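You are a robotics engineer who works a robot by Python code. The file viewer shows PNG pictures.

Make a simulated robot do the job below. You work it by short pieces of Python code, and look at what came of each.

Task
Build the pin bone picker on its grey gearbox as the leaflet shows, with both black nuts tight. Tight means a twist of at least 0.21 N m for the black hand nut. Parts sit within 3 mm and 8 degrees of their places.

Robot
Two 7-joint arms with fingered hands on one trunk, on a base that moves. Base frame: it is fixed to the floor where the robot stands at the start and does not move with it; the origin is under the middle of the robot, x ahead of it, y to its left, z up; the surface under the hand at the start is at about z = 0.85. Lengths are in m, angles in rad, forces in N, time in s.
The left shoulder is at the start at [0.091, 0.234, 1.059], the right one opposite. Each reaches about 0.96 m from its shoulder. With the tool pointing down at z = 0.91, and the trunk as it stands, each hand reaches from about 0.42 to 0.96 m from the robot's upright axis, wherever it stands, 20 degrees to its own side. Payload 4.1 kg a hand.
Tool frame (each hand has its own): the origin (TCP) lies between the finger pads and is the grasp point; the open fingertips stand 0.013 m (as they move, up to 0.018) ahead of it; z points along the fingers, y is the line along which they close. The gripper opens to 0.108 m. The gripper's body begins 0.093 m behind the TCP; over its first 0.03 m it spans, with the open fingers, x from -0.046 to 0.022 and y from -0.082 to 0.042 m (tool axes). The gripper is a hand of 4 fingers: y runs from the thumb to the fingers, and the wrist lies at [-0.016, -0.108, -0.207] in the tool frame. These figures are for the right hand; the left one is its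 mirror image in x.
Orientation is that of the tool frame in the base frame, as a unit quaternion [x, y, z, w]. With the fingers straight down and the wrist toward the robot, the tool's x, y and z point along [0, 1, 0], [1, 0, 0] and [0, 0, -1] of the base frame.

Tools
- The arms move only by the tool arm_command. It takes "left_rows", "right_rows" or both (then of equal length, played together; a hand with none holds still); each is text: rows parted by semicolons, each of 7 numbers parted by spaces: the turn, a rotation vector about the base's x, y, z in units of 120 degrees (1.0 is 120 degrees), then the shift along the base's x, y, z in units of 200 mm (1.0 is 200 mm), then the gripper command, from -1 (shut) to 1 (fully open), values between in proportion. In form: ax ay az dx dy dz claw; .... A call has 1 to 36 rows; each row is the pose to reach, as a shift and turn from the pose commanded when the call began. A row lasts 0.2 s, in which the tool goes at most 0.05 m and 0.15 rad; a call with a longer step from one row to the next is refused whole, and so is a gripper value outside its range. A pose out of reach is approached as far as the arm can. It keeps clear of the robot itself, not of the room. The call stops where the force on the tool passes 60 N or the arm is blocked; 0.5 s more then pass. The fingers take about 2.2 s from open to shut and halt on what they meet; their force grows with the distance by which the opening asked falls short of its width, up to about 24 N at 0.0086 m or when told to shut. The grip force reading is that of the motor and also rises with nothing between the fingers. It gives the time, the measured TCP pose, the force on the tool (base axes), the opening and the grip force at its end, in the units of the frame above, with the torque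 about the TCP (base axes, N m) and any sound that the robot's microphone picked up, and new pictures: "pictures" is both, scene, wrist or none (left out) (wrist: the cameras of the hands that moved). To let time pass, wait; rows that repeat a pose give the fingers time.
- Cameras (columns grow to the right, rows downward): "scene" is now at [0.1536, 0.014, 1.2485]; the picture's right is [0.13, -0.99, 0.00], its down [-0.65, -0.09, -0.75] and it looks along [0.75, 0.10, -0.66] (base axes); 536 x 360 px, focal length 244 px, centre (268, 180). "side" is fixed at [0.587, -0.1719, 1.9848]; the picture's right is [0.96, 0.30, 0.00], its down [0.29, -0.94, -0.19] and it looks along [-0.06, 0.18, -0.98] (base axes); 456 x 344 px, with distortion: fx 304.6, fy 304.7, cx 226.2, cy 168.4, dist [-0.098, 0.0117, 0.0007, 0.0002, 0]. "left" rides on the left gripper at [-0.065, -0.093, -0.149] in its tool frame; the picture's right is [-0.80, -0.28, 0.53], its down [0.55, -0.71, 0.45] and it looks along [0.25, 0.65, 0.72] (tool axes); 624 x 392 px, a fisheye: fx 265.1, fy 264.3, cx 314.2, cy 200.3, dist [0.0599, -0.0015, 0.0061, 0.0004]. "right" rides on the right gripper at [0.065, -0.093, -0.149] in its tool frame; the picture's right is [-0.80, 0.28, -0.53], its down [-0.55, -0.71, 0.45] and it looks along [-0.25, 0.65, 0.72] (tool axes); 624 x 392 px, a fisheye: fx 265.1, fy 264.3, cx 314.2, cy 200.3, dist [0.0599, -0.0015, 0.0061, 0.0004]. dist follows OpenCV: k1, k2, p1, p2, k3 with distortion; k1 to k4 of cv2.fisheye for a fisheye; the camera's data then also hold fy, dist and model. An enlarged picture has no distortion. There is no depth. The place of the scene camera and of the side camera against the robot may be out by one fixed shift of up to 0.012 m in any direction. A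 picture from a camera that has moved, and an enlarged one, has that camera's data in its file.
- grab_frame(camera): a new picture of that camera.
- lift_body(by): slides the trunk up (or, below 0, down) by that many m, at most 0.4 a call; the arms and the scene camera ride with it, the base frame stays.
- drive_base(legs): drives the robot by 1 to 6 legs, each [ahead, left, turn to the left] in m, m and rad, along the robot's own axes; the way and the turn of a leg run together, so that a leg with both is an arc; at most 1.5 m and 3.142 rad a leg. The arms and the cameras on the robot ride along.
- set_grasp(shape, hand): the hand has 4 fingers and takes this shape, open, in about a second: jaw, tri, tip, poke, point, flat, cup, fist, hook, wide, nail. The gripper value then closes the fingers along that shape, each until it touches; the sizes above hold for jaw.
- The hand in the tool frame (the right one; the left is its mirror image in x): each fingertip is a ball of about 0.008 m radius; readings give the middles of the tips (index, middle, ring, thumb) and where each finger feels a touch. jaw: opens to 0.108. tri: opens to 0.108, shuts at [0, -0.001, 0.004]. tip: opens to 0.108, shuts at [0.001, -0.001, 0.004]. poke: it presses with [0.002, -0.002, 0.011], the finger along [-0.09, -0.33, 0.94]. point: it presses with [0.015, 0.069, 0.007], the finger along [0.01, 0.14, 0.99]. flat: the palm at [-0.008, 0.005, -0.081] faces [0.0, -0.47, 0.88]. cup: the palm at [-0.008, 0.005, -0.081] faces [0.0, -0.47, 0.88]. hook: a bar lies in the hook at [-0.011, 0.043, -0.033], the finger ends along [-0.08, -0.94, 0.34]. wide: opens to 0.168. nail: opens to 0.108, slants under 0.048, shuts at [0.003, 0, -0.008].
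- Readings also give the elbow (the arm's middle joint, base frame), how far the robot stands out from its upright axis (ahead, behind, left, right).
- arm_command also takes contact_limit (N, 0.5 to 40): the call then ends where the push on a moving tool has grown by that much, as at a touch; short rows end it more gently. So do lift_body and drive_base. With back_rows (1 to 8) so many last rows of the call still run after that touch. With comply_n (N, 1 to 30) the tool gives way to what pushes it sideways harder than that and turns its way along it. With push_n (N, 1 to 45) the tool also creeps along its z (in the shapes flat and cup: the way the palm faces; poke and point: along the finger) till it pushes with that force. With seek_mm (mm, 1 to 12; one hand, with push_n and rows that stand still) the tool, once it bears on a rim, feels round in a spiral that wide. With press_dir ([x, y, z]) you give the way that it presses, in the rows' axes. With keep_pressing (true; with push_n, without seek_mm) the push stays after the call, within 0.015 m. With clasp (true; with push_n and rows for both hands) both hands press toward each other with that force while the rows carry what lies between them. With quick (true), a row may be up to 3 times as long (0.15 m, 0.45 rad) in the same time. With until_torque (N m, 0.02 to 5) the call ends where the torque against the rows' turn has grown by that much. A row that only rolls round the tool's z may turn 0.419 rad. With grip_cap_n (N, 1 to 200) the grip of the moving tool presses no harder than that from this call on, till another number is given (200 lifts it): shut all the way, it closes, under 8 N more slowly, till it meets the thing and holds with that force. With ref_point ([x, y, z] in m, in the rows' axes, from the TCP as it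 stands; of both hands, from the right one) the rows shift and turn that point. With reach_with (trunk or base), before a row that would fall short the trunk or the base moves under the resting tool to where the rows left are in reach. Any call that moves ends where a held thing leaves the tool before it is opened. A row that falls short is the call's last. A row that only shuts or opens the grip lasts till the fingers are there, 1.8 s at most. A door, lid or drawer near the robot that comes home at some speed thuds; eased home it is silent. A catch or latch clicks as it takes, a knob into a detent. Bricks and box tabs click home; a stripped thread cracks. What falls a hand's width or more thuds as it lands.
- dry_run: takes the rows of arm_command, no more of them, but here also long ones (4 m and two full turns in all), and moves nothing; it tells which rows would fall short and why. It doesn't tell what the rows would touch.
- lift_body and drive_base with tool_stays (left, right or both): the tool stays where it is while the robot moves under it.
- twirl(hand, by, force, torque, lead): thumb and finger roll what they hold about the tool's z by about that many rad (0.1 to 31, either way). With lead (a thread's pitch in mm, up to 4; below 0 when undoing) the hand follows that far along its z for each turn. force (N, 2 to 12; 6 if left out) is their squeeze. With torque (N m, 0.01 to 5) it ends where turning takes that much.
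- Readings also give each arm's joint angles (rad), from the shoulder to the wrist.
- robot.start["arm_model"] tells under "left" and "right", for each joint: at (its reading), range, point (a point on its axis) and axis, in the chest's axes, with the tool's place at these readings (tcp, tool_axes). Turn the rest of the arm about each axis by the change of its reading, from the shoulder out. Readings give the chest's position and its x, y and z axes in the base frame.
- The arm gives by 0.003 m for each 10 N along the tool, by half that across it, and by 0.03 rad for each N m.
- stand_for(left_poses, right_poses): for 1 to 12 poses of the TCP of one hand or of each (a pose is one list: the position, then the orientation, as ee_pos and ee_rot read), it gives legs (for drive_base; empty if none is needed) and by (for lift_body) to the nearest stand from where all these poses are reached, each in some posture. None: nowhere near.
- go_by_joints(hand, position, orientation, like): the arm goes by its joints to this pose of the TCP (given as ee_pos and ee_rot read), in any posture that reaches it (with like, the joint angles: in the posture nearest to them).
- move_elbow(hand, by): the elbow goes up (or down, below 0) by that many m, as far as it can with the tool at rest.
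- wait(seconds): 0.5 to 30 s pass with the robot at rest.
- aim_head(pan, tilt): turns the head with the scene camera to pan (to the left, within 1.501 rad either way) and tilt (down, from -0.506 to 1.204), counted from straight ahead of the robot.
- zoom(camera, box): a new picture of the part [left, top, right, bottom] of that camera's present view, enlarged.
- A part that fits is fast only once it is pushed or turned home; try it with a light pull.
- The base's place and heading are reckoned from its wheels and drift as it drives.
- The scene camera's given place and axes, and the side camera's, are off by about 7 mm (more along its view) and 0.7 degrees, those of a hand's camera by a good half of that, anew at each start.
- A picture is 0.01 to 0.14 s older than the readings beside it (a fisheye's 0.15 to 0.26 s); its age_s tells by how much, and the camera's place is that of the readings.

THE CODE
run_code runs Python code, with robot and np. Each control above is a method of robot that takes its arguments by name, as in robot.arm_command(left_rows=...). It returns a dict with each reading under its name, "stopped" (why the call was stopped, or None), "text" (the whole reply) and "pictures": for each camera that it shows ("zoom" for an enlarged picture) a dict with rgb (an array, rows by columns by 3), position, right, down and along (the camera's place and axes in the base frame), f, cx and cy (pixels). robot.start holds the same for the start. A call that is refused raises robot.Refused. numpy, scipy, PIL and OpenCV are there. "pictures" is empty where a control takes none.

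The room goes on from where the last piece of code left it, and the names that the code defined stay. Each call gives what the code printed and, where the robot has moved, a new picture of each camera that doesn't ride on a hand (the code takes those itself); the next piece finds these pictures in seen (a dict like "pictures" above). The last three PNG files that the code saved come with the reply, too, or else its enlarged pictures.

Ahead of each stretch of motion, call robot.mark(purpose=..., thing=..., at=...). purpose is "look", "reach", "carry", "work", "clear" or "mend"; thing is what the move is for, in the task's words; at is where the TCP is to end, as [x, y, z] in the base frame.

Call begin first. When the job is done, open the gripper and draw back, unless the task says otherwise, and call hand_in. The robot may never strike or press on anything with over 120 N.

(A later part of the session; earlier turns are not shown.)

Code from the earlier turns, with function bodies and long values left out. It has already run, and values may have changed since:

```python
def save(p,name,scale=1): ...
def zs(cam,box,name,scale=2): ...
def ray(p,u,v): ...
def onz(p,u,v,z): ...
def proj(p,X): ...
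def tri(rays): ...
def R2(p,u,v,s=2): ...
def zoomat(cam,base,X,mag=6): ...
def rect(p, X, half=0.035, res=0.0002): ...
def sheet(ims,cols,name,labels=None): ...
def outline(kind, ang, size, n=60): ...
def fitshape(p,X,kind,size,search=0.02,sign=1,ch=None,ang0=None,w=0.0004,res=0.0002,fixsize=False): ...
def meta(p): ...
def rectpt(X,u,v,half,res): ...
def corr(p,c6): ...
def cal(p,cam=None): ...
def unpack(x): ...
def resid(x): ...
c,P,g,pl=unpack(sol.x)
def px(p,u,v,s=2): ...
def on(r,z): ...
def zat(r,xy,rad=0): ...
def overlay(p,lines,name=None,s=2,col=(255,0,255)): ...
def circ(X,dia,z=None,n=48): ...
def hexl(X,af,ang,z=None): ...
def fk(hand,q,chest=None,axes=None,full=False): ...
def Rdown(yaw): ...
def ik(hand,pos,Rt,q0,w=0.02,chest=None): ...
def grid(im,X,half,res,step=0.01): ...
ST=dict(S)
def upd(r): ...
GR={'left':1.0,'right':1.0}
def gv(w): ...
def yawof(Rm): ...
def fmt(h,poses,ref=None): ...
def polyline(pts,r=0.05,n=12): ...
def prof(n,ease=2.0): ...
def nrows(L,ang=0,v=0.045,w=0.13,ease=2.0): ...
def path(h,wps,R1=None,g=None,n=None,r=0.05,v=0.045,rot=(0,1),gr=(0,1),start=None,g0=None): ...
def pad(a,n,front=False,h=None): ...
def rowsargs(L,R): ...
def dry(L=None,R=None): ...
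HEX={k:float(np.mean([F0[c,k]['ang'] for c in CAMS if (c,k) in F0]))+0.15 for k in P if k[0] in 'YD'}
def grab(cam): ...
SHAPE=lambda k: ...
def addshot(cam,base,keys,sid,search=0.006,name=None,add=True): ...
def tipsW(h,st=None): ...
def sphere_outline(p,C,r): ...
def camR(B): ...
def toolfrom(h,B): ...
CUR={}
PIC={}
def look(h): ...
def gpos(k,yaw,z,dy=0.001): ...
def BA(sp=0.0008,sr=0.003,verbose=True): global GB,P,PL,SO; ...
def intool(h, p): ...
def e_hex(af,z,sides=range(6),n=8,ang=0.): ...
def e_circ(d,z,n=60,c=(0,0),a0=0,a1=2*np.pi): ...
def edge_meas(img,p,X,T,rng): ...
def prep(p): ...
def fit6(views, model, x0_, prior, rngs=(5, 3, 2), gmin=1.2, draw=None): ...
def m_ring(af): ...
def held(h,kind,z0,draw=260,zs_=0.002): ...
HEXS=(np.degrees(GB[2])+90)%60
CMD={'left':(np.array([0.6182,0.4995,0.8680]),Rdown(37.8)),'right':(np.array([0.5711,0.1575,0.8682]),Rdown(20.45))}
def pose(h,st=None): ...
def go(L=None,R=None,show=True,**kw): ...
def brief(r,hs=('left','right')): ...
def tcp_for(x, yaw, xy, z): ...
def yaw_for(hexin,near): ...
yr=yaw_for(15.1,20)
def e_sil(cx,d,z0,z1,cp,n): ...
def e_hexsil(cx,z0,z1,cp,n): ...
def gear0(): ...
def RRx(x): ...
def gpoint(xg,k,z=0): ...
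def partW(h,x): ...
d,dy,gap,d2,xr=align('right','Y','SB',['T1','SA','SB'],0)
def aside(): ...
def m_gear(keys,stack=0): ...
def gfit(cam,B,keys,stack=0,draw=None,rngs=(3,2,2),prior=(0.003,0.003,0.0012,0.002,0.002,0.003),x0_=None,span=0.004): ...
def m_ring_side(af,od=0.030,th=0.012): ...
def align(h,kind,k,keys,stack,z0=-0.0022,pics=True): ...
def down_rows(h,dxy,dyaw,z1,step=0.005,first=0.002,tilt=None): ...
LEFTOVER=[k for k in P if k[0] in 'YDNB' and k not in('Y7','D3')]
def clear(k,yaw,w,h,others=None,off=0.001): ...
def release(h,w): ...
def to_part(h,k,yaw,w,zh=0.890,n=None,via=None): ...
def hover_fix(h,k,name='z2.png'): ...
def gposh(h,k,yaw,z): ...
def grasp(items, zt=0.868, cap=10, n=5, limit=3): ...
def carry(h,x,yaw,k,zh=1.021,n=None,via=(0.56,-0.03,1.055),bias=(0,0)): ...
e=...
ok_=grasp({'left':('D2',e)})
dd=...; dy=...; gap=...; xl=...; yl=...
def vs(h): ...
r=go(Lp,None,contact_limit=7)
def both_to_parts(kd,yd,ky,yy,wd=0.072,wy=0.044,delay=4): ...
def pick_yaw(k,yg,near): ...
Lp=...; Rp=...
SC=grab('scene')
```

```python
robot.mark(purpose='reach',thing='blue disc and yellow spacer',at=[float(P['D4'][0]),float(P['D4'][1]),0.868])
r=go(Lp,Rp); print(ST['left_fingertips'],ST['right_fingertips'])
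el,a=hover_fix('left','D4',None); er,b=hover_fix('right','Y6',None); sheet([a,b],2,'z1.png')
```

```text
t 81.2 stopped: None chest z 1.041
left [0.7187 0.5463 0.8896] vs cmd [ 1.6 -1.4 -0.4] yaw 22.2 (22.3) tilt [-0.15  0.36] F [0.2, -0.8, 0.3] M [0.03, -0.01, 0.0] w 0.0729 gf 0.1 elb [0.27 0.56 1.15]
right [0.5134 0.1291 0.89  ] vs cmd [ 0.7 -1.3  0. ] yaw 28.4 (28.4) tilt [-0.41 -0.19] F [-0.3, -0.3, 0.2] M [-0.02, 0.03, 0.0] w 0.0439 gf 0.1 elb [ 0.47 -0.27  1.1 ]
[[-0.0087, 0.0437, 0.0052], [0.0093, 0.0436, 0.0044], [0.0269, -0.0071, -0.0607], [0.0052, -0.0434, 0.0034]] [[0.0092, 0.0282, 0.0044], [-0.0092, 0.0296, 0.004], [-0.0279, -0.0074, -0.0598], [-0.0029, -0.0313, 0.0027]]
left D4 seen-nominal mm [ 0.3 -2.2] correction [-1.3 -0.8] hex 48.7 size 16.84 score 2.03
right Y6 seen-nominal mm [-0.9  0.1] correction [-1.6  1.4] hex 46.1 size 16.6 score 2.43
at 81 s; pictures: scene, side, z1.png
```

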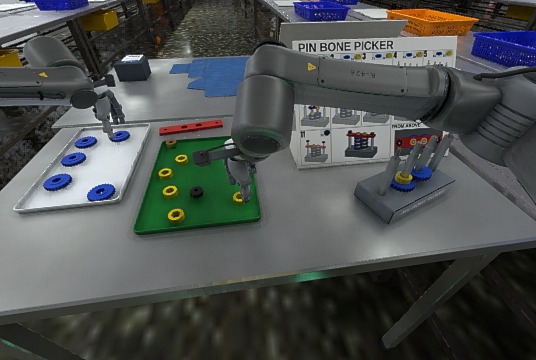

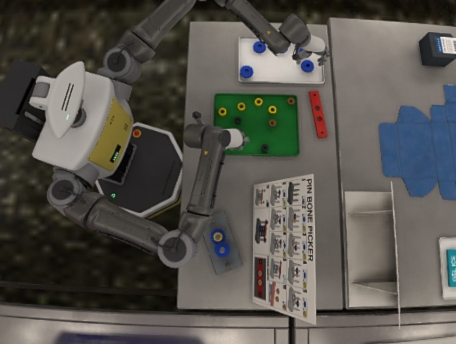

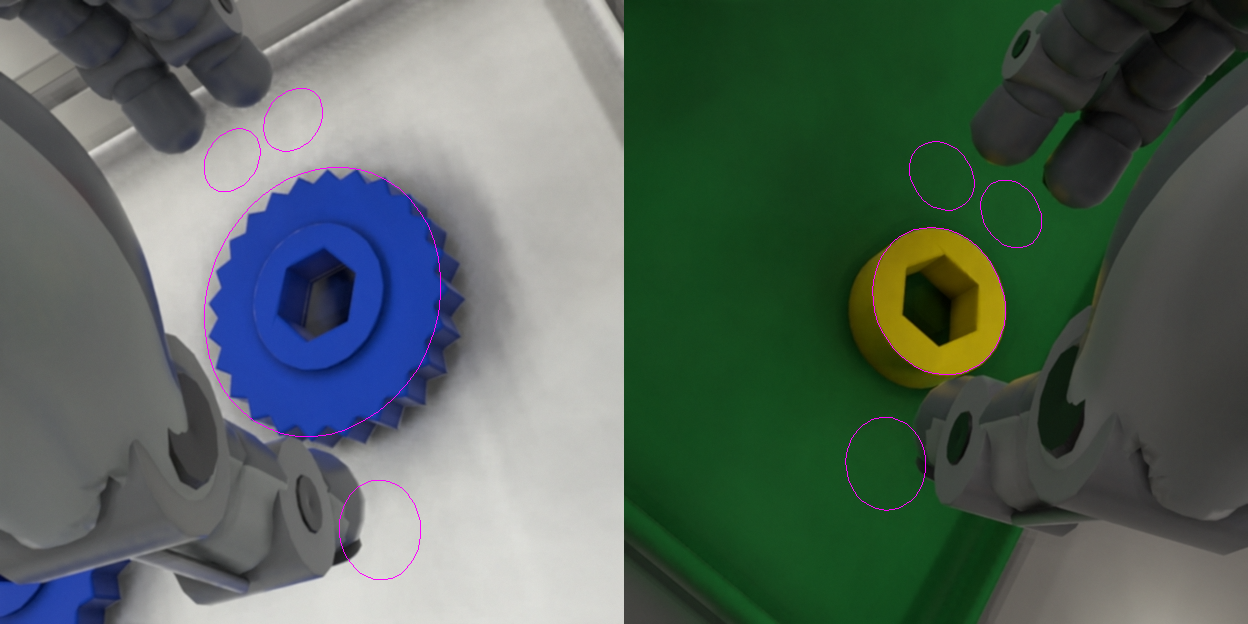

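```python
def pick_carry(kd,el,ky,er,ksp,near_l,near_r,stack):
    global xl,xr,yl,yr,dd,dy,gap
    el=el+0.4*vs('left')[:2]; er=er+0.4*vs('right')[:2]
    if not grasp({'left':(kd,el),'right':(ky,er)}): return False
    LEFTOVER.remove(kd); LEFTOVER.remove(ky)
    xl,a,_=held('left','D',0.866-CUR['left'][0][2],zs_=0.001); xr,b,_=held('right','Y',0.866-CUR['right'][0][2],zs_=0.001)
    sheet([a,b],2,'z2.png')
    if not(0.042<ST['left_width']<0.056 and 0.018<ST['right_width']<0.030): print('odd grip'); return False
    yl=yaw_for(np.degrees(xl[5]),near_l); yr=yaw_for(np.degrees(xr[5]),near_r); print('yaws',yl,yr)
    Rp=carry('right',xr,yr,ksp,bias=(-0.001,-0.0003))
    pl=pose('left')[0]
    Lp=path('left',[pl+[0,0,0.11],[0.56,0.10,1.05]],yl,r=0.08,rot=(0.12,0.9))
    if len(Lp)<len(Rp): Lp=path('left',[pl+[0,0,0.11],[0.56,0.10,1.05]],yl,r=0.08,rot=(0.12,0.9),n=len(Rp))
    else: Rp=carry('right',xr,yr,ksp,bias=(-0.001,-0.0003),n=len(Lp))
    Rp+=[Rp[-1]]
    print('min gap',min(np.linalg.norm(a[0]-b[0]) for a,b in zip(Lp,Rp)).round(3))
    d=dry(Lp,Rp)
    if 'every row is in reach' not in d['text']: return False
    robot.mark(purpose='carry',thing='yellow spacer',at=[float(P[ksp][0]),float(P[ksp][1]),max(0.93,0.908+0.012*stack)])
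    go(Lp,Rp)
    dd,dy,gap,dis,xr=align('right','Y',ksp,['T1','SA','SB'] if ksp=='SB' else ['T1','SA'],stack,z0=xr[2])
    return True
LEFTOVER=[k for k in LEFTOVER if k not in('Y5','D2')]
pick_carry('D4',el,'Y6',er,'SB',10,18,2)
```

```text
t 82.6 stopped: None chest z 1.041
left [0.7172 0.5484 0.8691] vs cmd [-0.1  0.8  0.7] yaw 22.2 (22.3) tilt [-0.23  0.33] F [-1.4, 0.3, 0.1] M [0.01, 0.02, 0.0] w 0.0729 gf 0.1 elb [0.27 0.56 1.15]
right [0.5125 0.132  0.868 ] vs cmd [ 1.3  0.8 -0. ] yaw 28.4 (28.4) tilt [-0.26 -0.26] F [0.0, -0.4, -0.2] M [-0.01, -0.01, 0.02] w 0.0439 gf 0.1 elb [ 0.47 -0.26  1.09]
t 84.1 stopped: None chest z 1.041
left [0.7173 0.5482 0.8687] vs cmd [0.  0.6 0.4] yaw 22.2 (22.3) tilt [-0.21  0.33] F [0.0, 0.03, 0.04] M [-0.05, 0.01, 0.04] w 0.0487 gf 9.6 elb [0.27 0.56 1.15]
right [0.5122 0.132  0.8685] vs cmd [1.1 0.8 0.5] yaw 28.4 (28.4) tilt [-0.23 -0.21] F [0.01, -0.06, 0.15] M [0.01, -0.02, 0.0] w 0.0224 gf 6.2 elb [ 0.47 -0.26  1.09]
  > left_touch: [[-0.0088, 0.0255, 0.0042], [0.0084, 0.0245, 0.0043], -, [0.0028, -0.0284, 0.0042]]
  > right_touch: [[0.007, 0.0119, 0.0052], [-0.0062, 0.0123, 0.004], -, [-0.0008, -0.016, 0.003]]
left held: fwd,left,up mm [-1.67 -0.86 -2.79] tilt [ 0.1 -0.6] hex 26.5 inl 114 123 | flat fit [-1.73 -0.84 -2.72] 25.7 16.93
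right held: fwd,left,up mm [-0.23 -0.47 -2.57] tilt [-0.6 -0.6] hex 18.8 inl 81 118 | flat fit [-0.27 -0.52 -2.51] 18.5 16.76
yaws 10.057951266877733 17.686532730297728
min gap 0.349
every row is in reach
left fingertips at the last pose, as now bent (base frame): [[0.592, 0.096, 1.046], [0.587, 0.115, 1.046], [0.548, 0.126, 1.112], [0.524, 0.097, 1.047]]
right fingertips at the last pose, as now bent (base frame): [[0.613, -0.232, 1.015], [0.62, -0.249, 1.016], [0.602, -0.274, 1.083], [0.579, -0.254, 1.017]]
t 88.6 stopped: None chest z 1.041
left [0.5591 0.1009 1.0499] vs cmd [-0.9  0.9 -0.1] yaw 10.3 (10.1) tilt [-0.25  0.25] F [0.3, -0.8, -0.8] M [-0.03, -0.01, -0.03] w 0.0476 gf 10.3 elb [0.35 0.43 1.28]
right [ 0.6013 -0.2477  1.0206] vs cmd [ 1.6 -1.9 -0.4] yaw 18.0 (17.7) tilt [ 0.05 -0.47] F [1.1, 0.2, -0.4] M [0.02, 0.01, -0.01] w 0.0216 gf 7.1 elb [ 0.3  -0.54  1.13]
  > left_touch: [[-0.0091, 0.0259, 0.0041], [0.0074, 0.0244, 0.0043], -, [0.0019, -0.0286, 0.0041]]
  > right_touch: [[0.0069, 0.0124, 0.0051], [-0.0065, 0.0127, 0.0039], -, [0.0006, -0.0155, 0.0034]]
right held: fwd,left,up mm [ 0.79 -0.5  -3.41] tilt [-2.4 -0.3] hex 20.2 inl 71 109 | flat fit [ 0.36 -0.75 -2.57] 23.0 15.98
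right gear d mm [ 0.48 -0.45  0.43] deg [-0.09  0.02  0.19] inl 153 205
hand: shift needed mm [-1.17  1.83] gap mm 7.5 turn deg -1.4 part tilt [-1.1  2.6]
scene gear d mm [-0.69 -0.01  0.35] deg [0.13 0.28 0.17] inl 236 305
scene: shift needed mm [-2.25  1.72] dz 0.21 turn -1.2 tilt [0.5 1.9] inl 115 143
  across scene view: hand 1.00 scene 0.37 ; along: hand -1.93 scene -2.81
  use [-1.53  1.56]
at 89 s; pictures: scene, side, z2.png, z1.png
```

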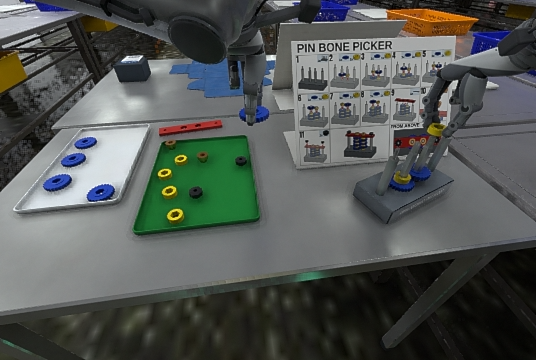

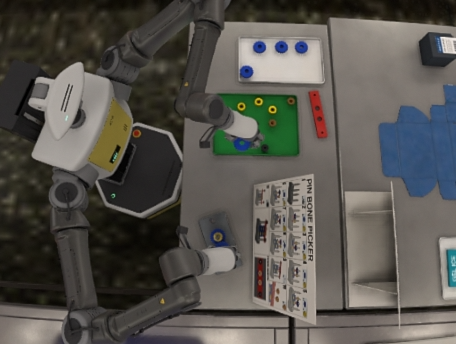

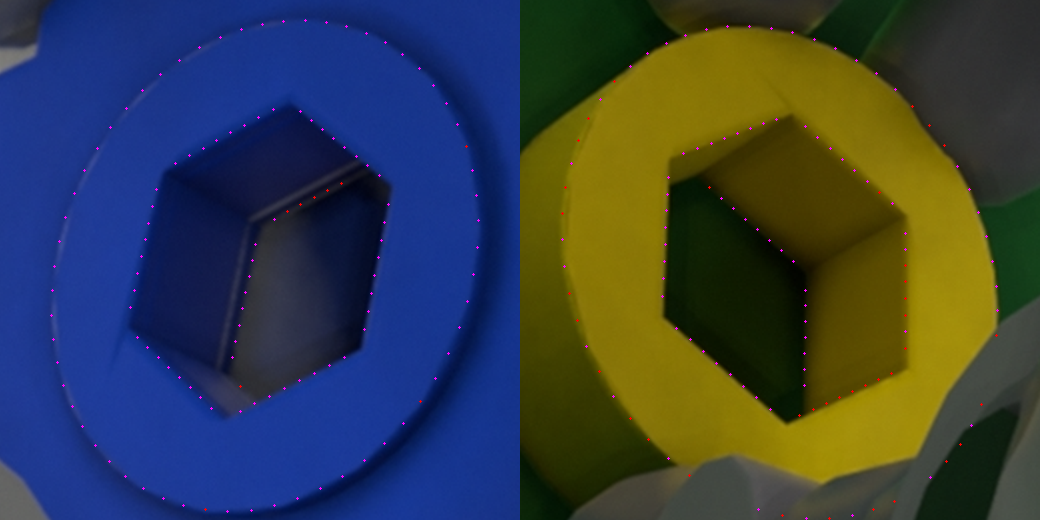

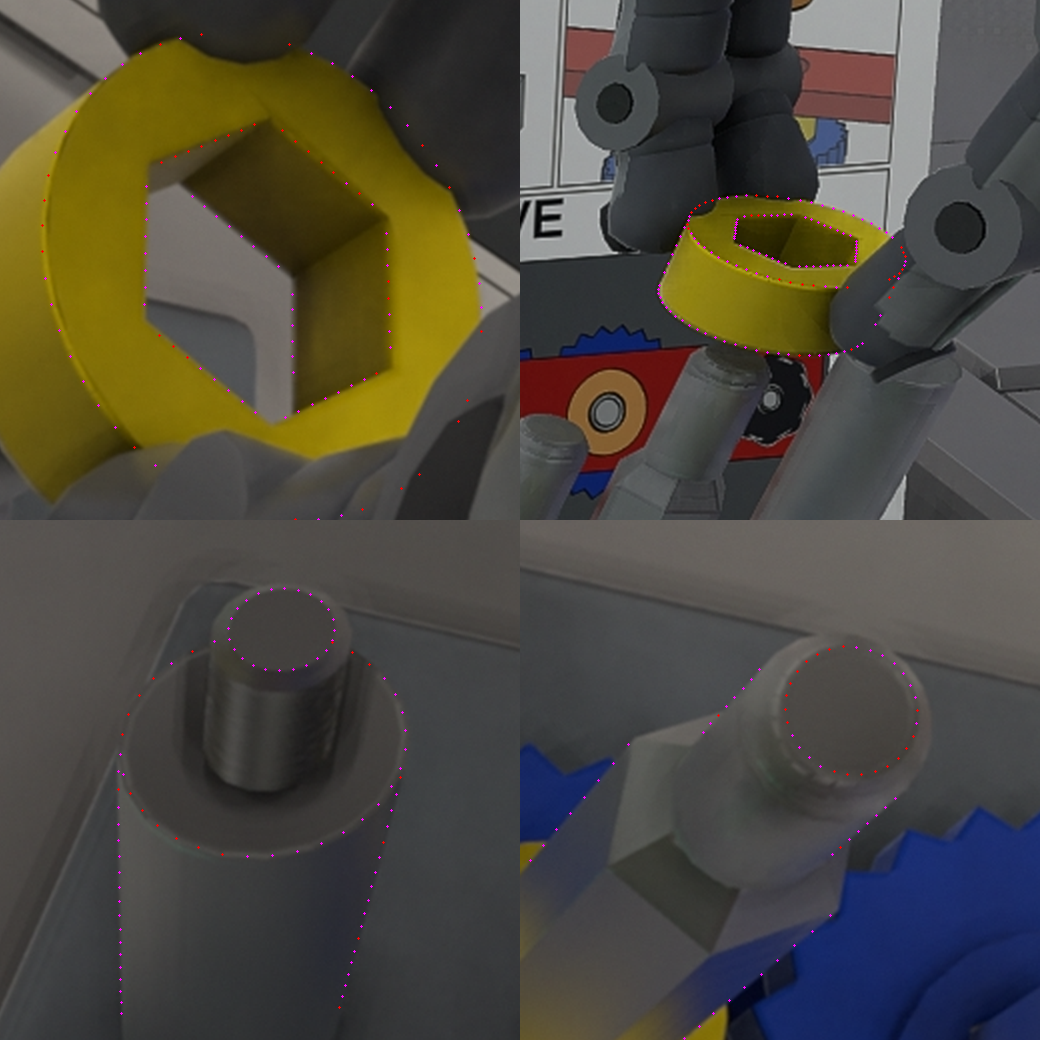

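```python
def seat_z(layer,x): return 0.8935+0.012*layer-x[2]+0.0012
def swap(kd_shaft,stack,keys):
    global dd,dy,gap,xl
    robot.mark(purpose='clear',thing='yellow spacer',at=[0.60,-0.48,1.06])
    release('right',0.044)
    xl,a,_=held('left','D',xl[2],zs_=0.001)
    yl=yaw_for(np.degrees(xl[5]),yawof(pose('left')[1])); tg=tcp_for(xl,yl,P[kd_shaft],1.021); tg[:2]+=[-0.002,0]
    Rp=aside()
    Lp=path('left',[tg+[0,0,0.03],tg],yl,r=0.025); Lp=pad(Lp,len(Lp)+max(2,len(Rp)-6),front=True,h='left'); Lp=Lp+[Lp[-1]]
    print('min gap',min(np.linalg.norm(a[0]-b[0]) for a,b in zip(Lp,pad(Rp,len(Lp)))).round(3))
    d=dry(Lp,Rp)
    if 'every row is in reach' not in d['text']: return False
    robot.mark(purpose='carry',thing='blue disc',at=[float(tg[0]),float(tg[1]),max(0.93,0.908+0.012*stack)])
    go(Lp,Rp)
    SC=grab('scene'); save(zoomat('scene',cal(SC),[0.59,-0.23,0.95],4),'z2.png',2)
    dd,dy,gap,dis,xl=align('left','D',kd_shaft,keys,stack+1,z0=xl[2])
    return True
Rp=down_rows('right',dd+0.35*vs('right')[:2],-1.3,seat_z(3,xr),tilt=np.array([-0.3,1.9]))
r=go(None,Rp,contact_limit=7)
if not r['stopped'] or CUR['right'][0][2]<0.94: swap('SA',2,['SB','T2','SA'])
```

```text
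t 92.7 stopped: None chest z 1.0423
right [ 0.5992 -0.2454  0.9347] vs cmd [ 0.4 -0.3  0.6] yaw 16.7 (16.4) tilt [-0.39  1.8 ] F [1.2, -3.4, 0.0] M [-0.01, -0.01, 0.02] w 0.0204 gf 9.9 elb [ 0.3  -0.56  1.1 ]
  > left_touch: [[-0.0089, 0.0252, 0.0044], [0.0079, 0.0245, 0.0039], -, [0.0029, -0.029, 0.0035]]
  > right_touch: [[0.0074, 0.0121, 0.0052], [-0.0051, 0.0131, 0.0036], -, [-0.0001, -0.0166, 0.0039]]
left held: fwd,left,up mm [-1.3  -1.69 -2.55] tilt [ 0.1 -1.5] hex 26.4 inl 116 123 | flat fit [-1.09 -1.54 -2.79] 26.3 17.0
min gap 0.275
every row is in reach
left fingertips at the last pose, as now bent (base frame): [[0.604, -0.211, 1.017], [0.599, -0.194, 1.017], [0.562, -0.182, 1.092], [0.537, -0.211, 1.018]]
right fingertips at the last pose, as now bent (base frame): [[0.632, -0.477, 1.054], [0.627, -0.495, 1.055], [0.587, -0.505, 1.12], [0.57, -0.477, 1.057]]
t 98.0 stopped: None chest z 1.042
left [ 0.5723 -0.2082  1.0218] vs cmd [-0.5 -0.3  0.8] yaw 10.3 (10.1) tilt [-0.18  0.17] F [0.4, 0.0, -0.1] M [0.01, -0.01, -0.01] w 0.0475 gf 9.6 elb [0.41 0.13 1.26]
right [ 0.6    -0.4794  1.0595] vs cmd [ 0.   0.6 -0.5] yaw -11.6 (-12.0) tilt [-0.21  0.01] F [-0.1, -0.1, 0.6] M [0.0, 0.01, 0.02] w 0.0419 gf 0.0 elb [ 0.2  -0.59  1.16]
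  > left_touch: [[-0.0093, 0.026, 0.0038], [0.0079, 0.0241, 0.0037], -, [0.0031, -0.0285, 0.004]]
left held: fwd,left,up mm [-1.26 -1.78 -2.4 ] tilt [ 0.1 -1.5] hex 26.4 inl 121 123 | flat fit [-0.67 -1.45 -2.55] 26.4 16.41
left gear d mm [-1.77 -1.08  1.3 ] deg [ 0.09 -0.01 -0.11] inl 116 189
hand: shift needed mm [ 0.61 -0.76] gap mm 8.9 turn deg -0.3 part tilt [-1.3 -0.5]
scene gear d mm [-1.04  0.2   0.88] deg [0.01 0.18 0.19] inl 205 279
scene: shift needed mm [-1.18  1.32] dz -0.32 turn -0.2 tilt [-0.3 -0.3] inl 93 105
  across scene view: hand -0.39 scene 0.63 ; along: hand 0.89 scene -1.65
  use [0.46 0.06]
at 98 s; pictures: scene, side, z2.png, z1.png
```

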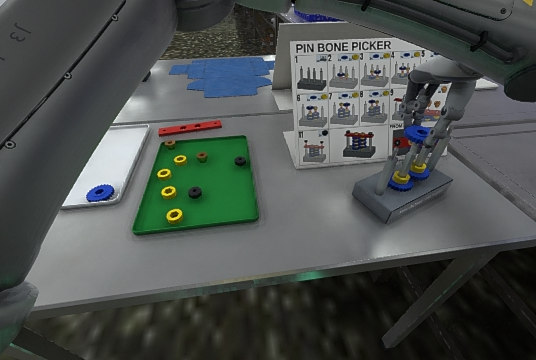

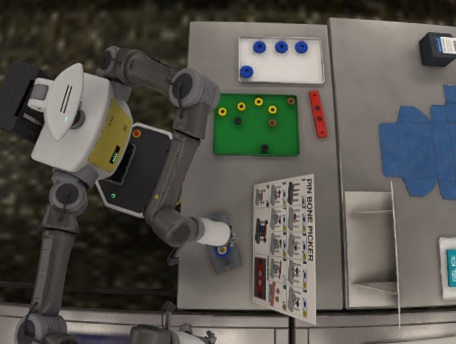

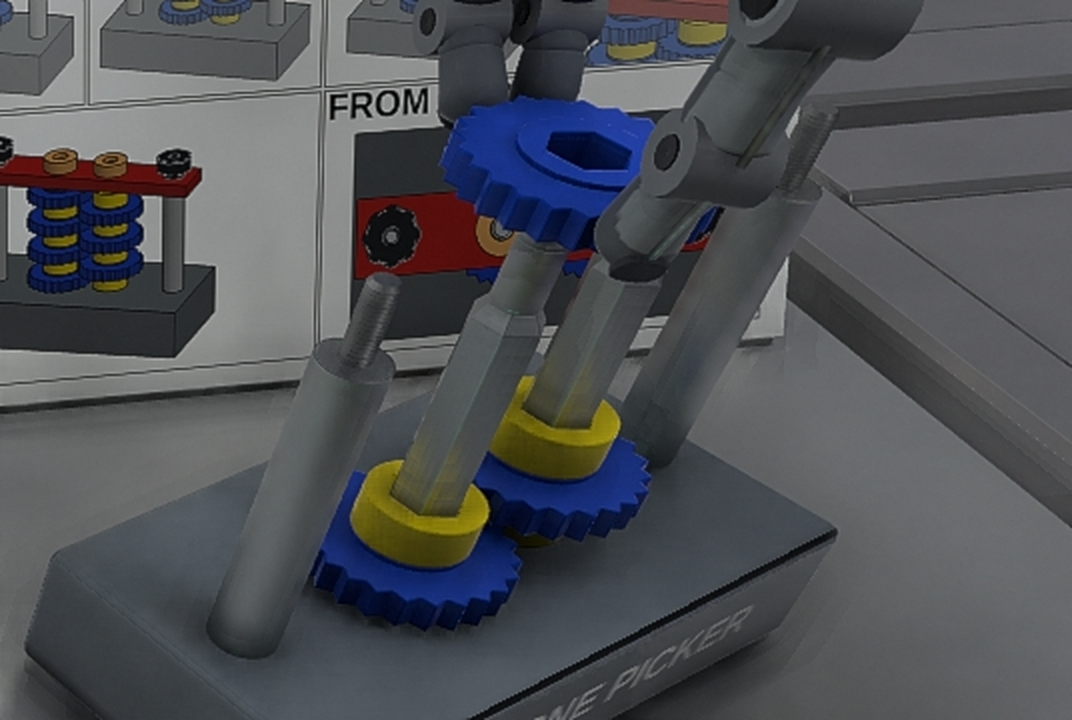

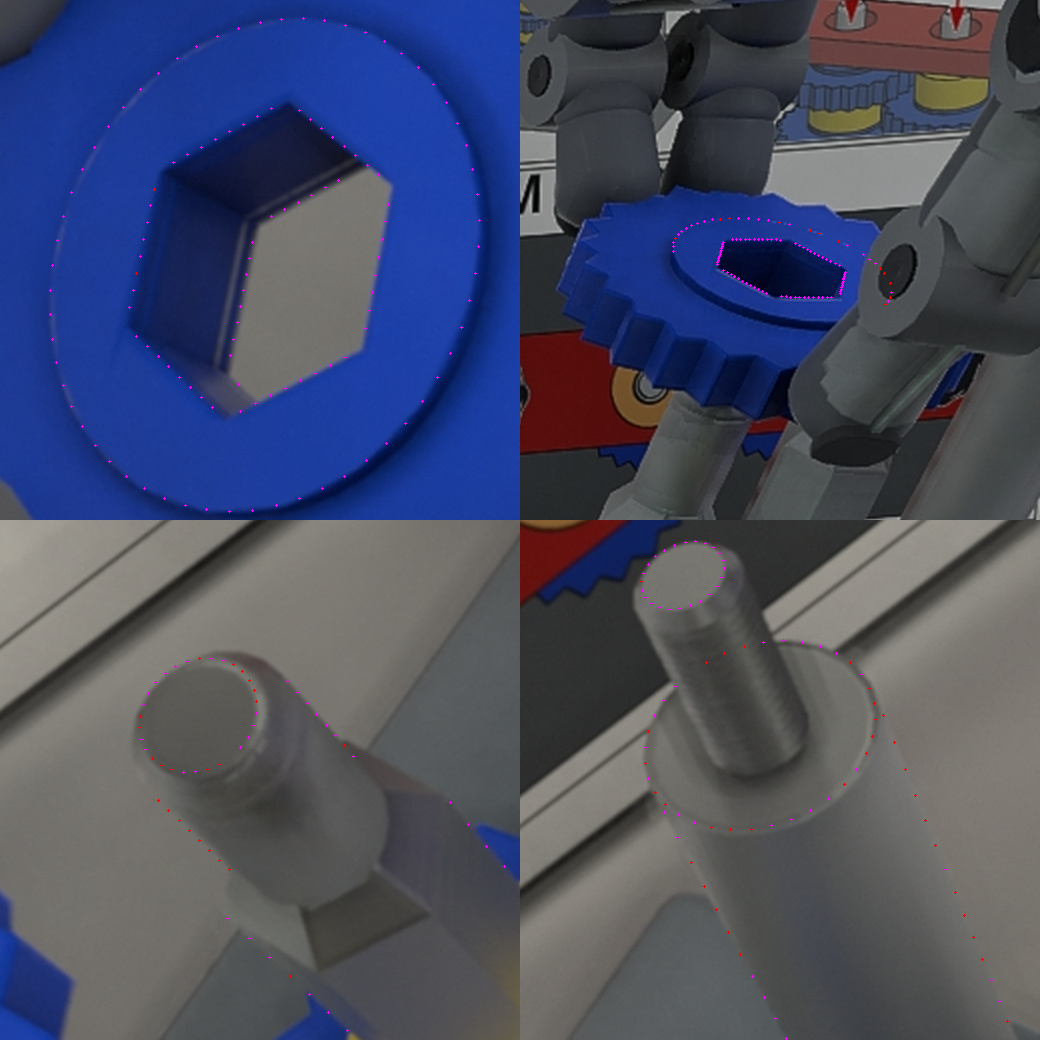

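```python
def next_parts(kd,yd,ky,yy,wd=0.072,wy=0.044,wrel=0.066):
    global el,er
    p=pose('left')[0]
    robot.mark(purpose='clear',thing='blue disc',at=[float(p[0]),float(p[1]),1.06])
    release('left',wrel)
    print(yd,yy,clear(kd,yd,wd,'left'),clear(ky,yy,wy,'right'))
    Lp,Rp=both_to_parts(kd,yd,ky,yy,wd,wy,delay=3)
    if max(np.linalg.norm(a[0]-b[0]) for a,b in zip(Rp[1:],Rp[:-1]))>0.048: Lp,Rp=both_to_parts(kd,yd,ky,yy,wd,wy,delay=2)
    d=dry(Lp,Rp)
    if 'every row is in reach' not in d['text']: return False
    robot.mark(purpose='reach',thing='blue disc and yellow spacer',at=[float(P[kd][0]),float(P[kd][1]),0.868])
    go(Lp,Rp); print(ST['left_fingertips'],ST['right_fingertips'])
    el,a=hover_fix('left',kd,None); er,b=hover_fix('right',ky,None); sheet([a,b],2,'z1.png')
    SC=grab('scene'); save(zoomat('scene',cal(SC),[0.59,-0.23,0.95],4),'z2.png',2)
    return True
def both_to_parts(kd,yd,ky,yy,wd=0.072,wy=0.044,delay=3):
    n0=max(len(to_part('left',kd,yd,wd)),len(to_part('right',ky,yy,wy,via=[0.57,-0.05,1.06]))+delay)
    Lp=to_part('left',kd,yd,wd,n=n0)
    Rp=to_part('right',ky,yy,wy,n=n0-delay,via=[0.57,-0.05,1.06])
    Rp=pad(Rp,len(Lp),front=True,h='right')
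    print('rows',len(Lp),'min gap',min(np.linalg.norm(a[0]-b[0]) for a,b in zip(Lp,Rp)).round(3))
    return Lp+[Lp[-1]],Rp+[Rp[-1]]
Lp=down_rows('left',dd+0.35*vs('left')[:2]-[0.0003,0],-0.3,seat_z(3,xl),tilt=np.array([-0.9,-0.4]))
r=go(Lp,None,contact_limit=7)
if not r['stopped'] or CUR['left'][0][2]<0.938: next_parts('D7',-3,'Y3',12,wd=0.070,wy=0.042)
```

```text
t 102.2 stopped: None chest z 1.0421
left [ 0.5723 -0.2088  0.9324] vs cmd [-0.7 -1.  -0.7] yaw 10.0 (9.8) tilt [-1.01 -0.14] F [1.0, 0.4, -0.2] M [-0.01, -0.02, -0.01] w 0.0475 gf 9.5 elb [0.43 0.13 1.23]
  > left_touch: [[-0.0092, 0.0256, 0.0042], [0.008, 0.0244, 0.004], -, [0.0023, -0.0293, 0.0037]]
-3 12 (np.float64(7.3), np.float64(11.4), 'D6') (np.float64(6.2), np.float64(9.2), 'Y4')
rows 25 min gap 0.276
every row is in reach
left fingertips at the last pose, as now bent (base frame): [[0.711, 0.614, 0.886], [0.712, 0.633, 0.886], [0.666, 0.653, 0.95], [0.631, 0.632, 0.887]]
right fingertips at the last pose, as now bent (base frame): [[0.596, 0.347, 0.884], [0.599, 0.328, 0.885], [0.567, 0.303, 0.95], [0.54, 0.321, 0.887]]
t 110.2 stopped: None chest z 1.0404
left [0.6715 0.6236 0.8923] vs cmd [-0.7 -1.8  2.3] yaw -2.9 (-3.0) tilt [0.04 0.29] F [-0.3, 0.4, -0.5] M [-0.01, 0.0, 0.0] w 0.0696 gf 0.0 elb [0.23 0.58 1.15]
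right [0.5665 0.3318 0.8898] vs cmd [-1.7  0.8 -0.2] yaw 12.1 (12.0) tilt [-0.22 -0.11] F [-0.3, -0.4, -0.1] M [0.0, 0.02, 0.0] w 0.0404 gf 0.1 elb [ 0.41 -0.04  1.14]
[[-0.0103, 0.0427, 0.0042], [0.0084, 0.0416, 0.0041], [0.0265, -0.0077, -0.0607], [0.0047, -0.043, 0.0029]] [[0.0096, 0.0295, 0.0042], [-0.0089, 0.029, 0.0034], [-0.0265, -0.0086, -0.0595], [-0.0015, -0.0289, 0.0025]]
left D7 seen-nominal mm [ 1.2 -1.2] correction [1.9 0.6] hex 29.8 size 16.97 score 1.82
right Y3 seen-nominal mm [-0.8 -0.5] correction [ 1.  -1.3] hex 27.1 size 16.62 score 2.38
at 110 s; pictures: scene, side, z1.png, z2.png
```

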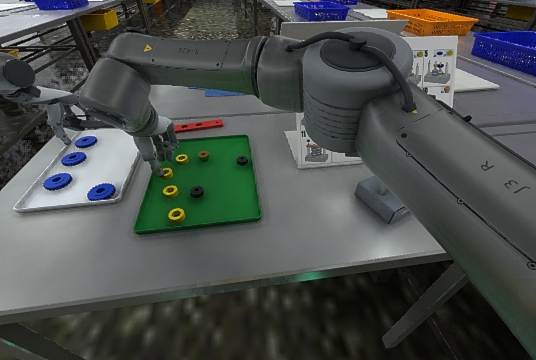

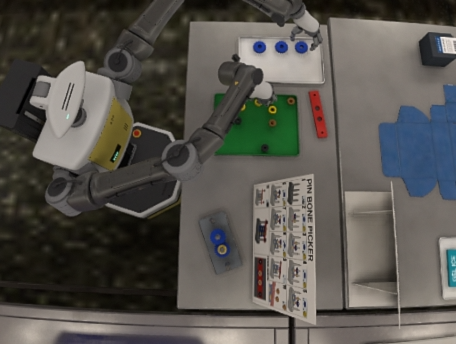

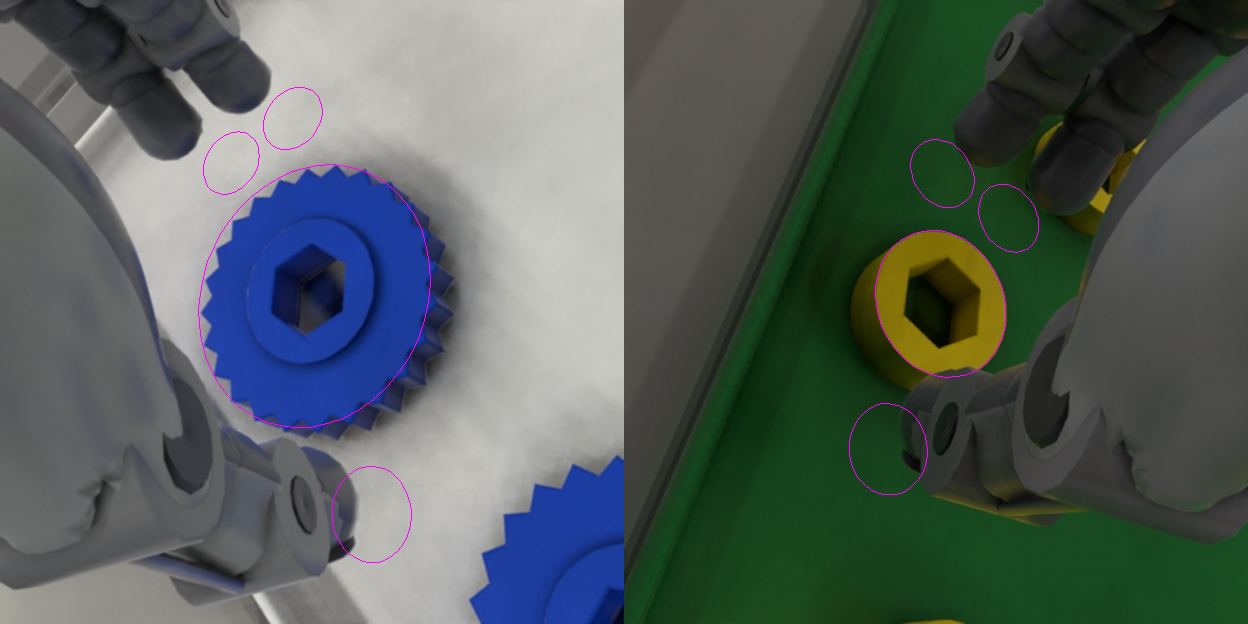

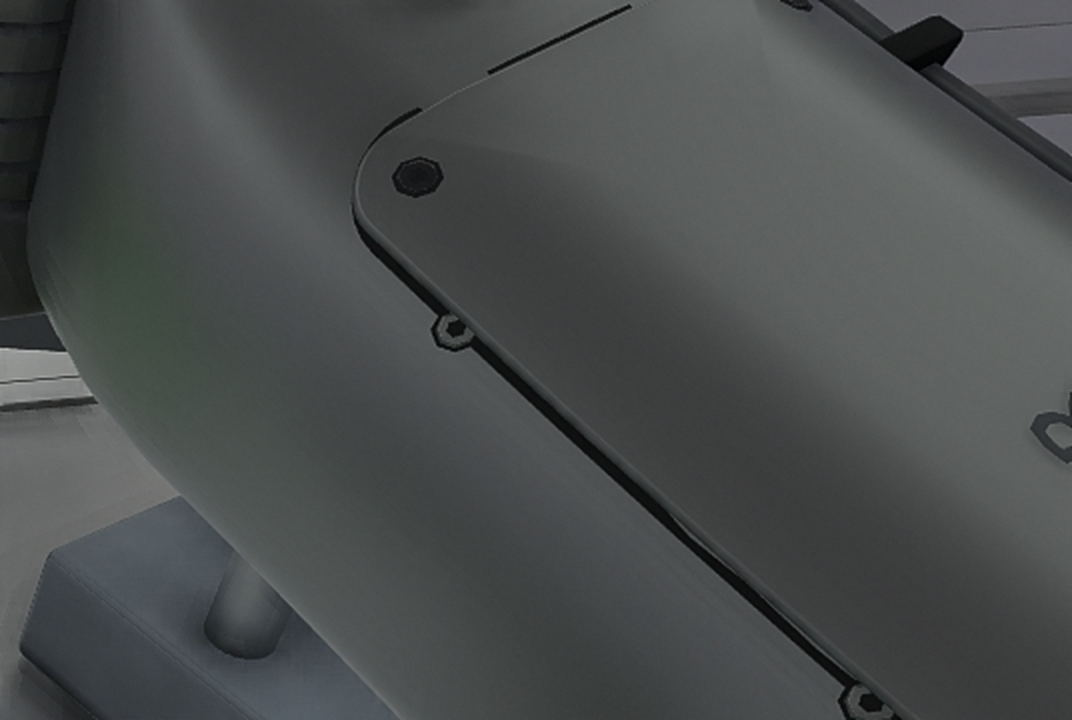

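```python
def grasp(items,zt=0.8681,cap=10,n=5,limit=3):
    rows={}
    for h,(k,e) in items.items():
        p,Rm=pose(h); tg=gposh(h,k,yawof(Rm),zt-np.clip(0.45*vs(h)[2],-0.001,0.001)); tg[:2]+=e
        rows[h]=[(np.r_[tg[:2],z],Rm,GR[h]) for z in np.linspace(p[2],tg[2],n+1)[1:]]
    r=go(rows.get('left'),rows.get('right'),contact_limit=limit)
    if any(CUR[h][0][2]>zt+0.0022 for h in items): print('stopped high'); return False
    c={h:[(pose(h)[0],pose(h)[1],-1)] for h in items}
    r=go(c.get('left'),c.get('right'),grip_cap_n=cap)
    return True
pick_carry('D7',el,'Y3',er,'SA',4,22,3)
```

```text
t 111.6 stopped: None chest z 1.0425
left [0.6746 0.6271 0.867 ] vs cmd [-0.5  1.1 -0.1] yaw -2.8 (-3.0) tilt [0.2  0.23] F [0.8, 0.3, -0.1] M [0.0, 0.0, 0.02] w 0.0696 gf 0.0 elb [0.23 0.58 1.15]
right [0.5685 0.3304 0.8683] vs cmd [0.2 0.3 0.1] yaw 12.3 (12.0) tilt [-0.18 -0.2 ] F [0.0, -0.5, 0.1] M [0.01, 0.02, -0.02] w 0.0404 gf 0.0 elb [ 0.41 -0.03  1.14]
  > left_touch: [-, [0.0138, 0.0415, 0.0128], -, -]
t 112.9 stopped: None chest z 1.0424
left [0.6745 0.6269 0.8671] vs cmd [-0.6  0.9  0. ] yaw -2.9 (-3.0) tilt [0.23 0.23] F [0.08, 0.17, 0.57] M [0.01, -0.01, 0.0] w 0.0496 gf 10.2 elb [0.23 0.58 1.15]
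right [0.5687 0.3301 0.8686] vs cmd [0.4 0.1 0.4] yaw 12.2 (12.0) tilt [-0.17 -0.19] F [0.05, 0.13, 0.9] M [0.0, -0.04, -0.02] w 0.019 gf 7.3 elb [ 0.41 -0.03  1.14]
  > left_touch: [[-0.0093, 0.0279, 0.0059], [0.0068, 0.0246, 0.0049], -, [0.0012, -0.0284, 0.0029]]
  > right_touch: [[0.0078, 0.0117, 0.006], [-0.0053, 0.0119, 0.0041], -, [0.0007, -0.016, 0.0035]]
left held: fwd,left,up mm [-1.38 -2.57 -1.32] tilt [0.3 0. ] hex 33.9 inl 104 123 | flat fit [-1.56 -2.57 -1.13] 31.9 16.77
right held: fwd,left,up mm [-0.39  0.38 -2.13] tilt [-0.  -0.4] hex 16.8 inl 80 113 | flat fit [-0.03  0.2  -2.63] 16.2 16.82
yaws 2.5858029876355673 19.70319372881172
min gap 0.312
every row is in reach
left fingertips at the last pose, as now bent (base frame): [[0.592, 0.093, 1.046], [0.589, 0.111, 1.046], [0.551, 0.127, 1.111], [0.524, 0.102, 1.047]]
right fingertips at the last pose, as now bent (base frame): [[0.586, -0.196, 1.015], [0.593, -0.214, 1.016], [0.576, -0.239, 1.083], [0.553, -0.219, 1.017]]
t 117.8 stopped: None chest z 1.0421
left [0.5595 0.1026 1.0489] vs cmd [-0.5  2.6 -1.1] yaw 2.6 (2.6) tilt [-0.06  0.13] F [0.8, 1.0, -0.4] M [-0.03, -0.03, 0.0] w 0.0466 gf 10.4 elb [0.34 0.45 1.27]
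right [ 0.5744 -0.2099  1.0222] vs cmd [1.1 0.5 1.2] yaw 20.0 (19.7) tilt [ 0.  -0.1] F [-0.3, -0.6, -0.1] M [0.0, -0.03, -0.04] w 0.0184 gf 9.5 elb [ 0.29 -0.53  1.2 ]
  > left_touch: [[-0.0082, 0.027, 0.0043], [0.0063, 0.0235, 0.004], -, [0.0016, -0.0275, 0.0033]]
  > right_touch: [[0.0084, 0.0135, 0.005], [-0.006, 0.0121, 0.0044], -, [-0.0002, -0.0141, 0.0027]]
right held: fwd,left,up mm [ 1.15  0.47 -2.85] tilt [-2.6 -0.6] hex 17.1 inl 71 109 | flat fit [ 0.9  -0.04 -2.13] 22.6 15.85
right gear d mm [-0.04  0.82  0.57] deg [ 0.   -0.01  0.3 ] inl 99 136
hand: shift needed mm [-1.79  0.22] gap mm 9.7 turn deg -0.3 part tilt [-1.4  2.3]
scene gear d mm [-0.76  0.13  0.62] deg [0.   0.13 0.16] inl 241 301
scene: shift needed mm [-3.15  0.1 ] dz 0.53 turn -1.2 tilt [-0.   1.4] inl 119 145
  across scene view: hand -0.63 scene -1.36 ; along: hand -1.68 scene -2.84
  use [-2.21 -0.1 ]
at 118 s; pictures: scene, side, z2.png, z1.png
```

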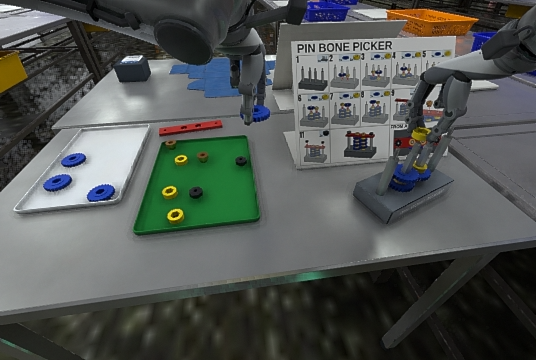

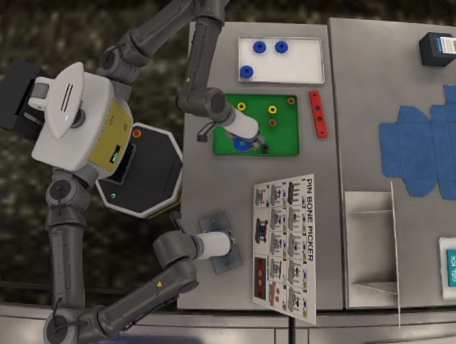

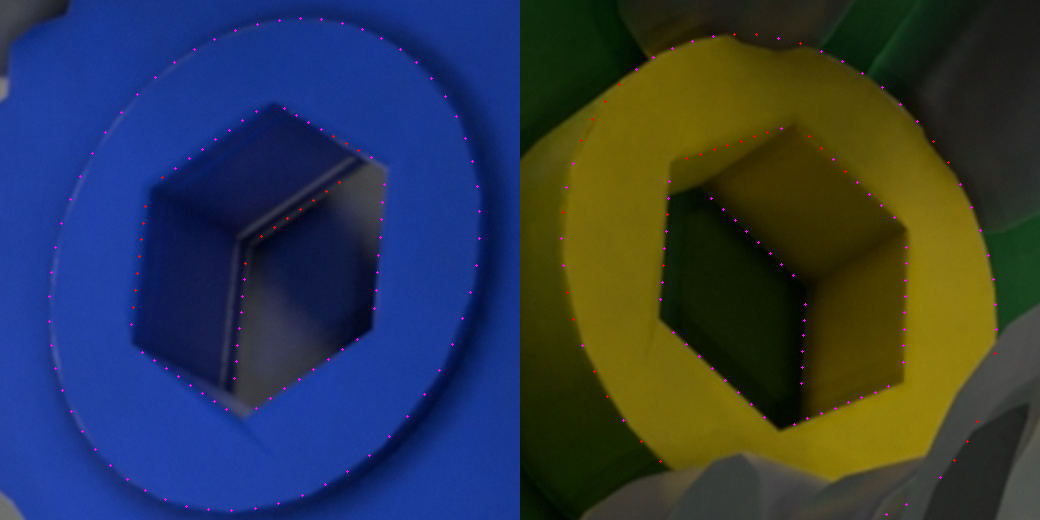

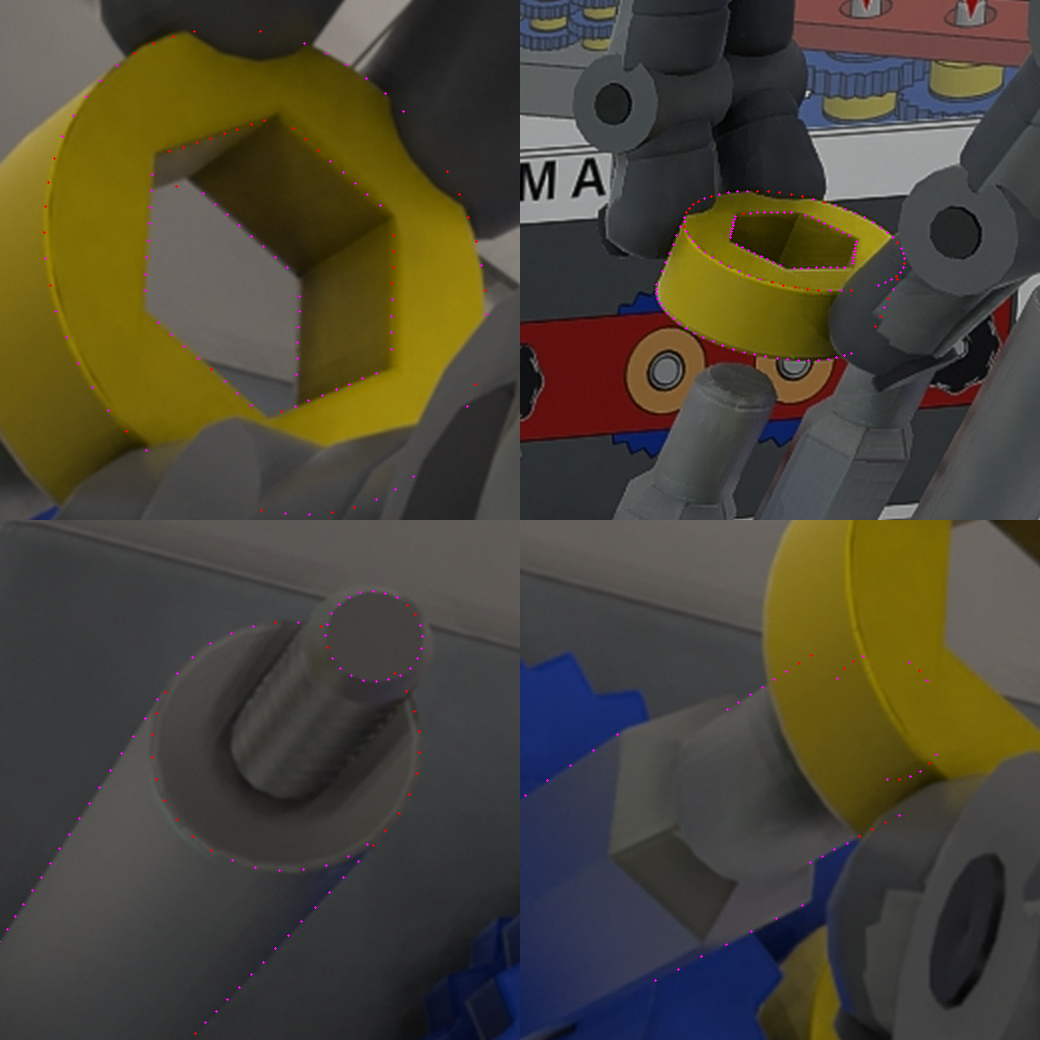

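```python
RB=np.array([0.0005,-0.0007])
Rp=down_rows('right',dd+0.35*vs('right')[:2]+RB,-0.7,0.963,tilt=np.array([-0.5,1.5]))
r=go(None,Rp,contact_limit=7)
if not r['stopped'] or CUR['right'][0][2]<0.968: swap('SB',3,['T2','T1','SB'])
```

```text
t 120.9 stopped: None chest z 1.0421
right [ 0.5732 -0.2118  0.9631] vs cmd [ 1.1 -0.6  0.1] yaw 19.3 (19.0) tilt [-0.78  1.  ] F [0.8, 0.8, 1.3] M [-0.08, -0.04, 0.0] w 0.0182 gf 9.6 elb [ 0.29 -0.54  1.17]
  > left_touch: [[-0.0083, 0.0266, 0.0047], [0.007, 0.0239, 0.0037], -, [0.0006, -0.0272, 0.003]]
  > right_touch: [[0.0095, 0.012, 0.0046], [-0.0059, 0.012, 0.0042], [-0.0375, 0.0156, -0.0354], [-0.0002, -0.0153, 0.0044]]
left held: fwd,left,up mm [-0.24 -3.44 -1.68] tilt [ 0.6 -0.2] hex 33.7 inl 113 124 | flat fit [-0.4  -3.64 -1.32] 34.0 16.58
min gap 0.239
every row is in reach
left fingertips at the last pose, as now bent (base frame): [[0.63, -0.25, 1.016], [0.626, -0.232, 1.017], [0.592, -0.215, 1.092], [0.564, -0.241, 1.018]]
right fingertips at the last pose, as now bent (base frame): [[0.632, -0.477, 1.055], [0.628, -0.495, 1.055], [0.588, -0.505, 1.115], [0.57, -0.477, 1.057]]
t 126.5 stopped: None chest z 1.0424
left [ 0.5983 -0.2428  1.0221] vs cmd [-0.4 -0.3  1.1] yaw 2.9 (2.8) tilt [0.13 0.16] F [0.1, -0.7, 0.2] M [0.02, 0.0, 0.02] w 0.0464 gf 9.8 elb [0.4  0.11 1.25]
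right [ 0.6007 -0.4821  1.0595] vs cmd [ 0.7 -2.1 -0.5] yaw -12.0 (-12.0) tilt [-0.31  0.09] F [0.0, 0.3, -0.5] M [0.01, 0.01, 0.01] w 0.0433 gf 0.1 elb [ 0.19 -0.58  1.19]
  > left_touch: [[-0.0092, 0.026, 0.0054], [0.0069, 0.0236, 0.0038], -, [0.0005, -0.0277, 0.0025]]
left held: fwd,left,up mm [-0.46 -3.87 -1.27] tilt [1.1 0.1] hex 33.2 inl 117 124 | flat fit [ 0.22 -3.37 -1.68] 33.3 16.23
left gear d mm [-1.55 -0.1   1.47] deg [ 0.07 -0.05  0.2 ] inl 142 217
hand: shift needed mm [1.11 0.57] gap mm 10.2 turn deg 0.6 part tilt [ 0.  -1.3]
scene gear d mm [-0.66 -0.05  0.31] deg [0.14 0.29 0.15] inl 218 281
scene: shift needed mm [-1.12  2.3 ] dz -0.0 turn 1.0 tilt [ 0.8 -1.1] inl 83 98
  across scene view: hand 1.04 scene 1.45 ; along: hand 0.68 scene -2.11
  use [0.75 1.08]
at 126 s; pictures: scene, side, z2.png, z1.png
```

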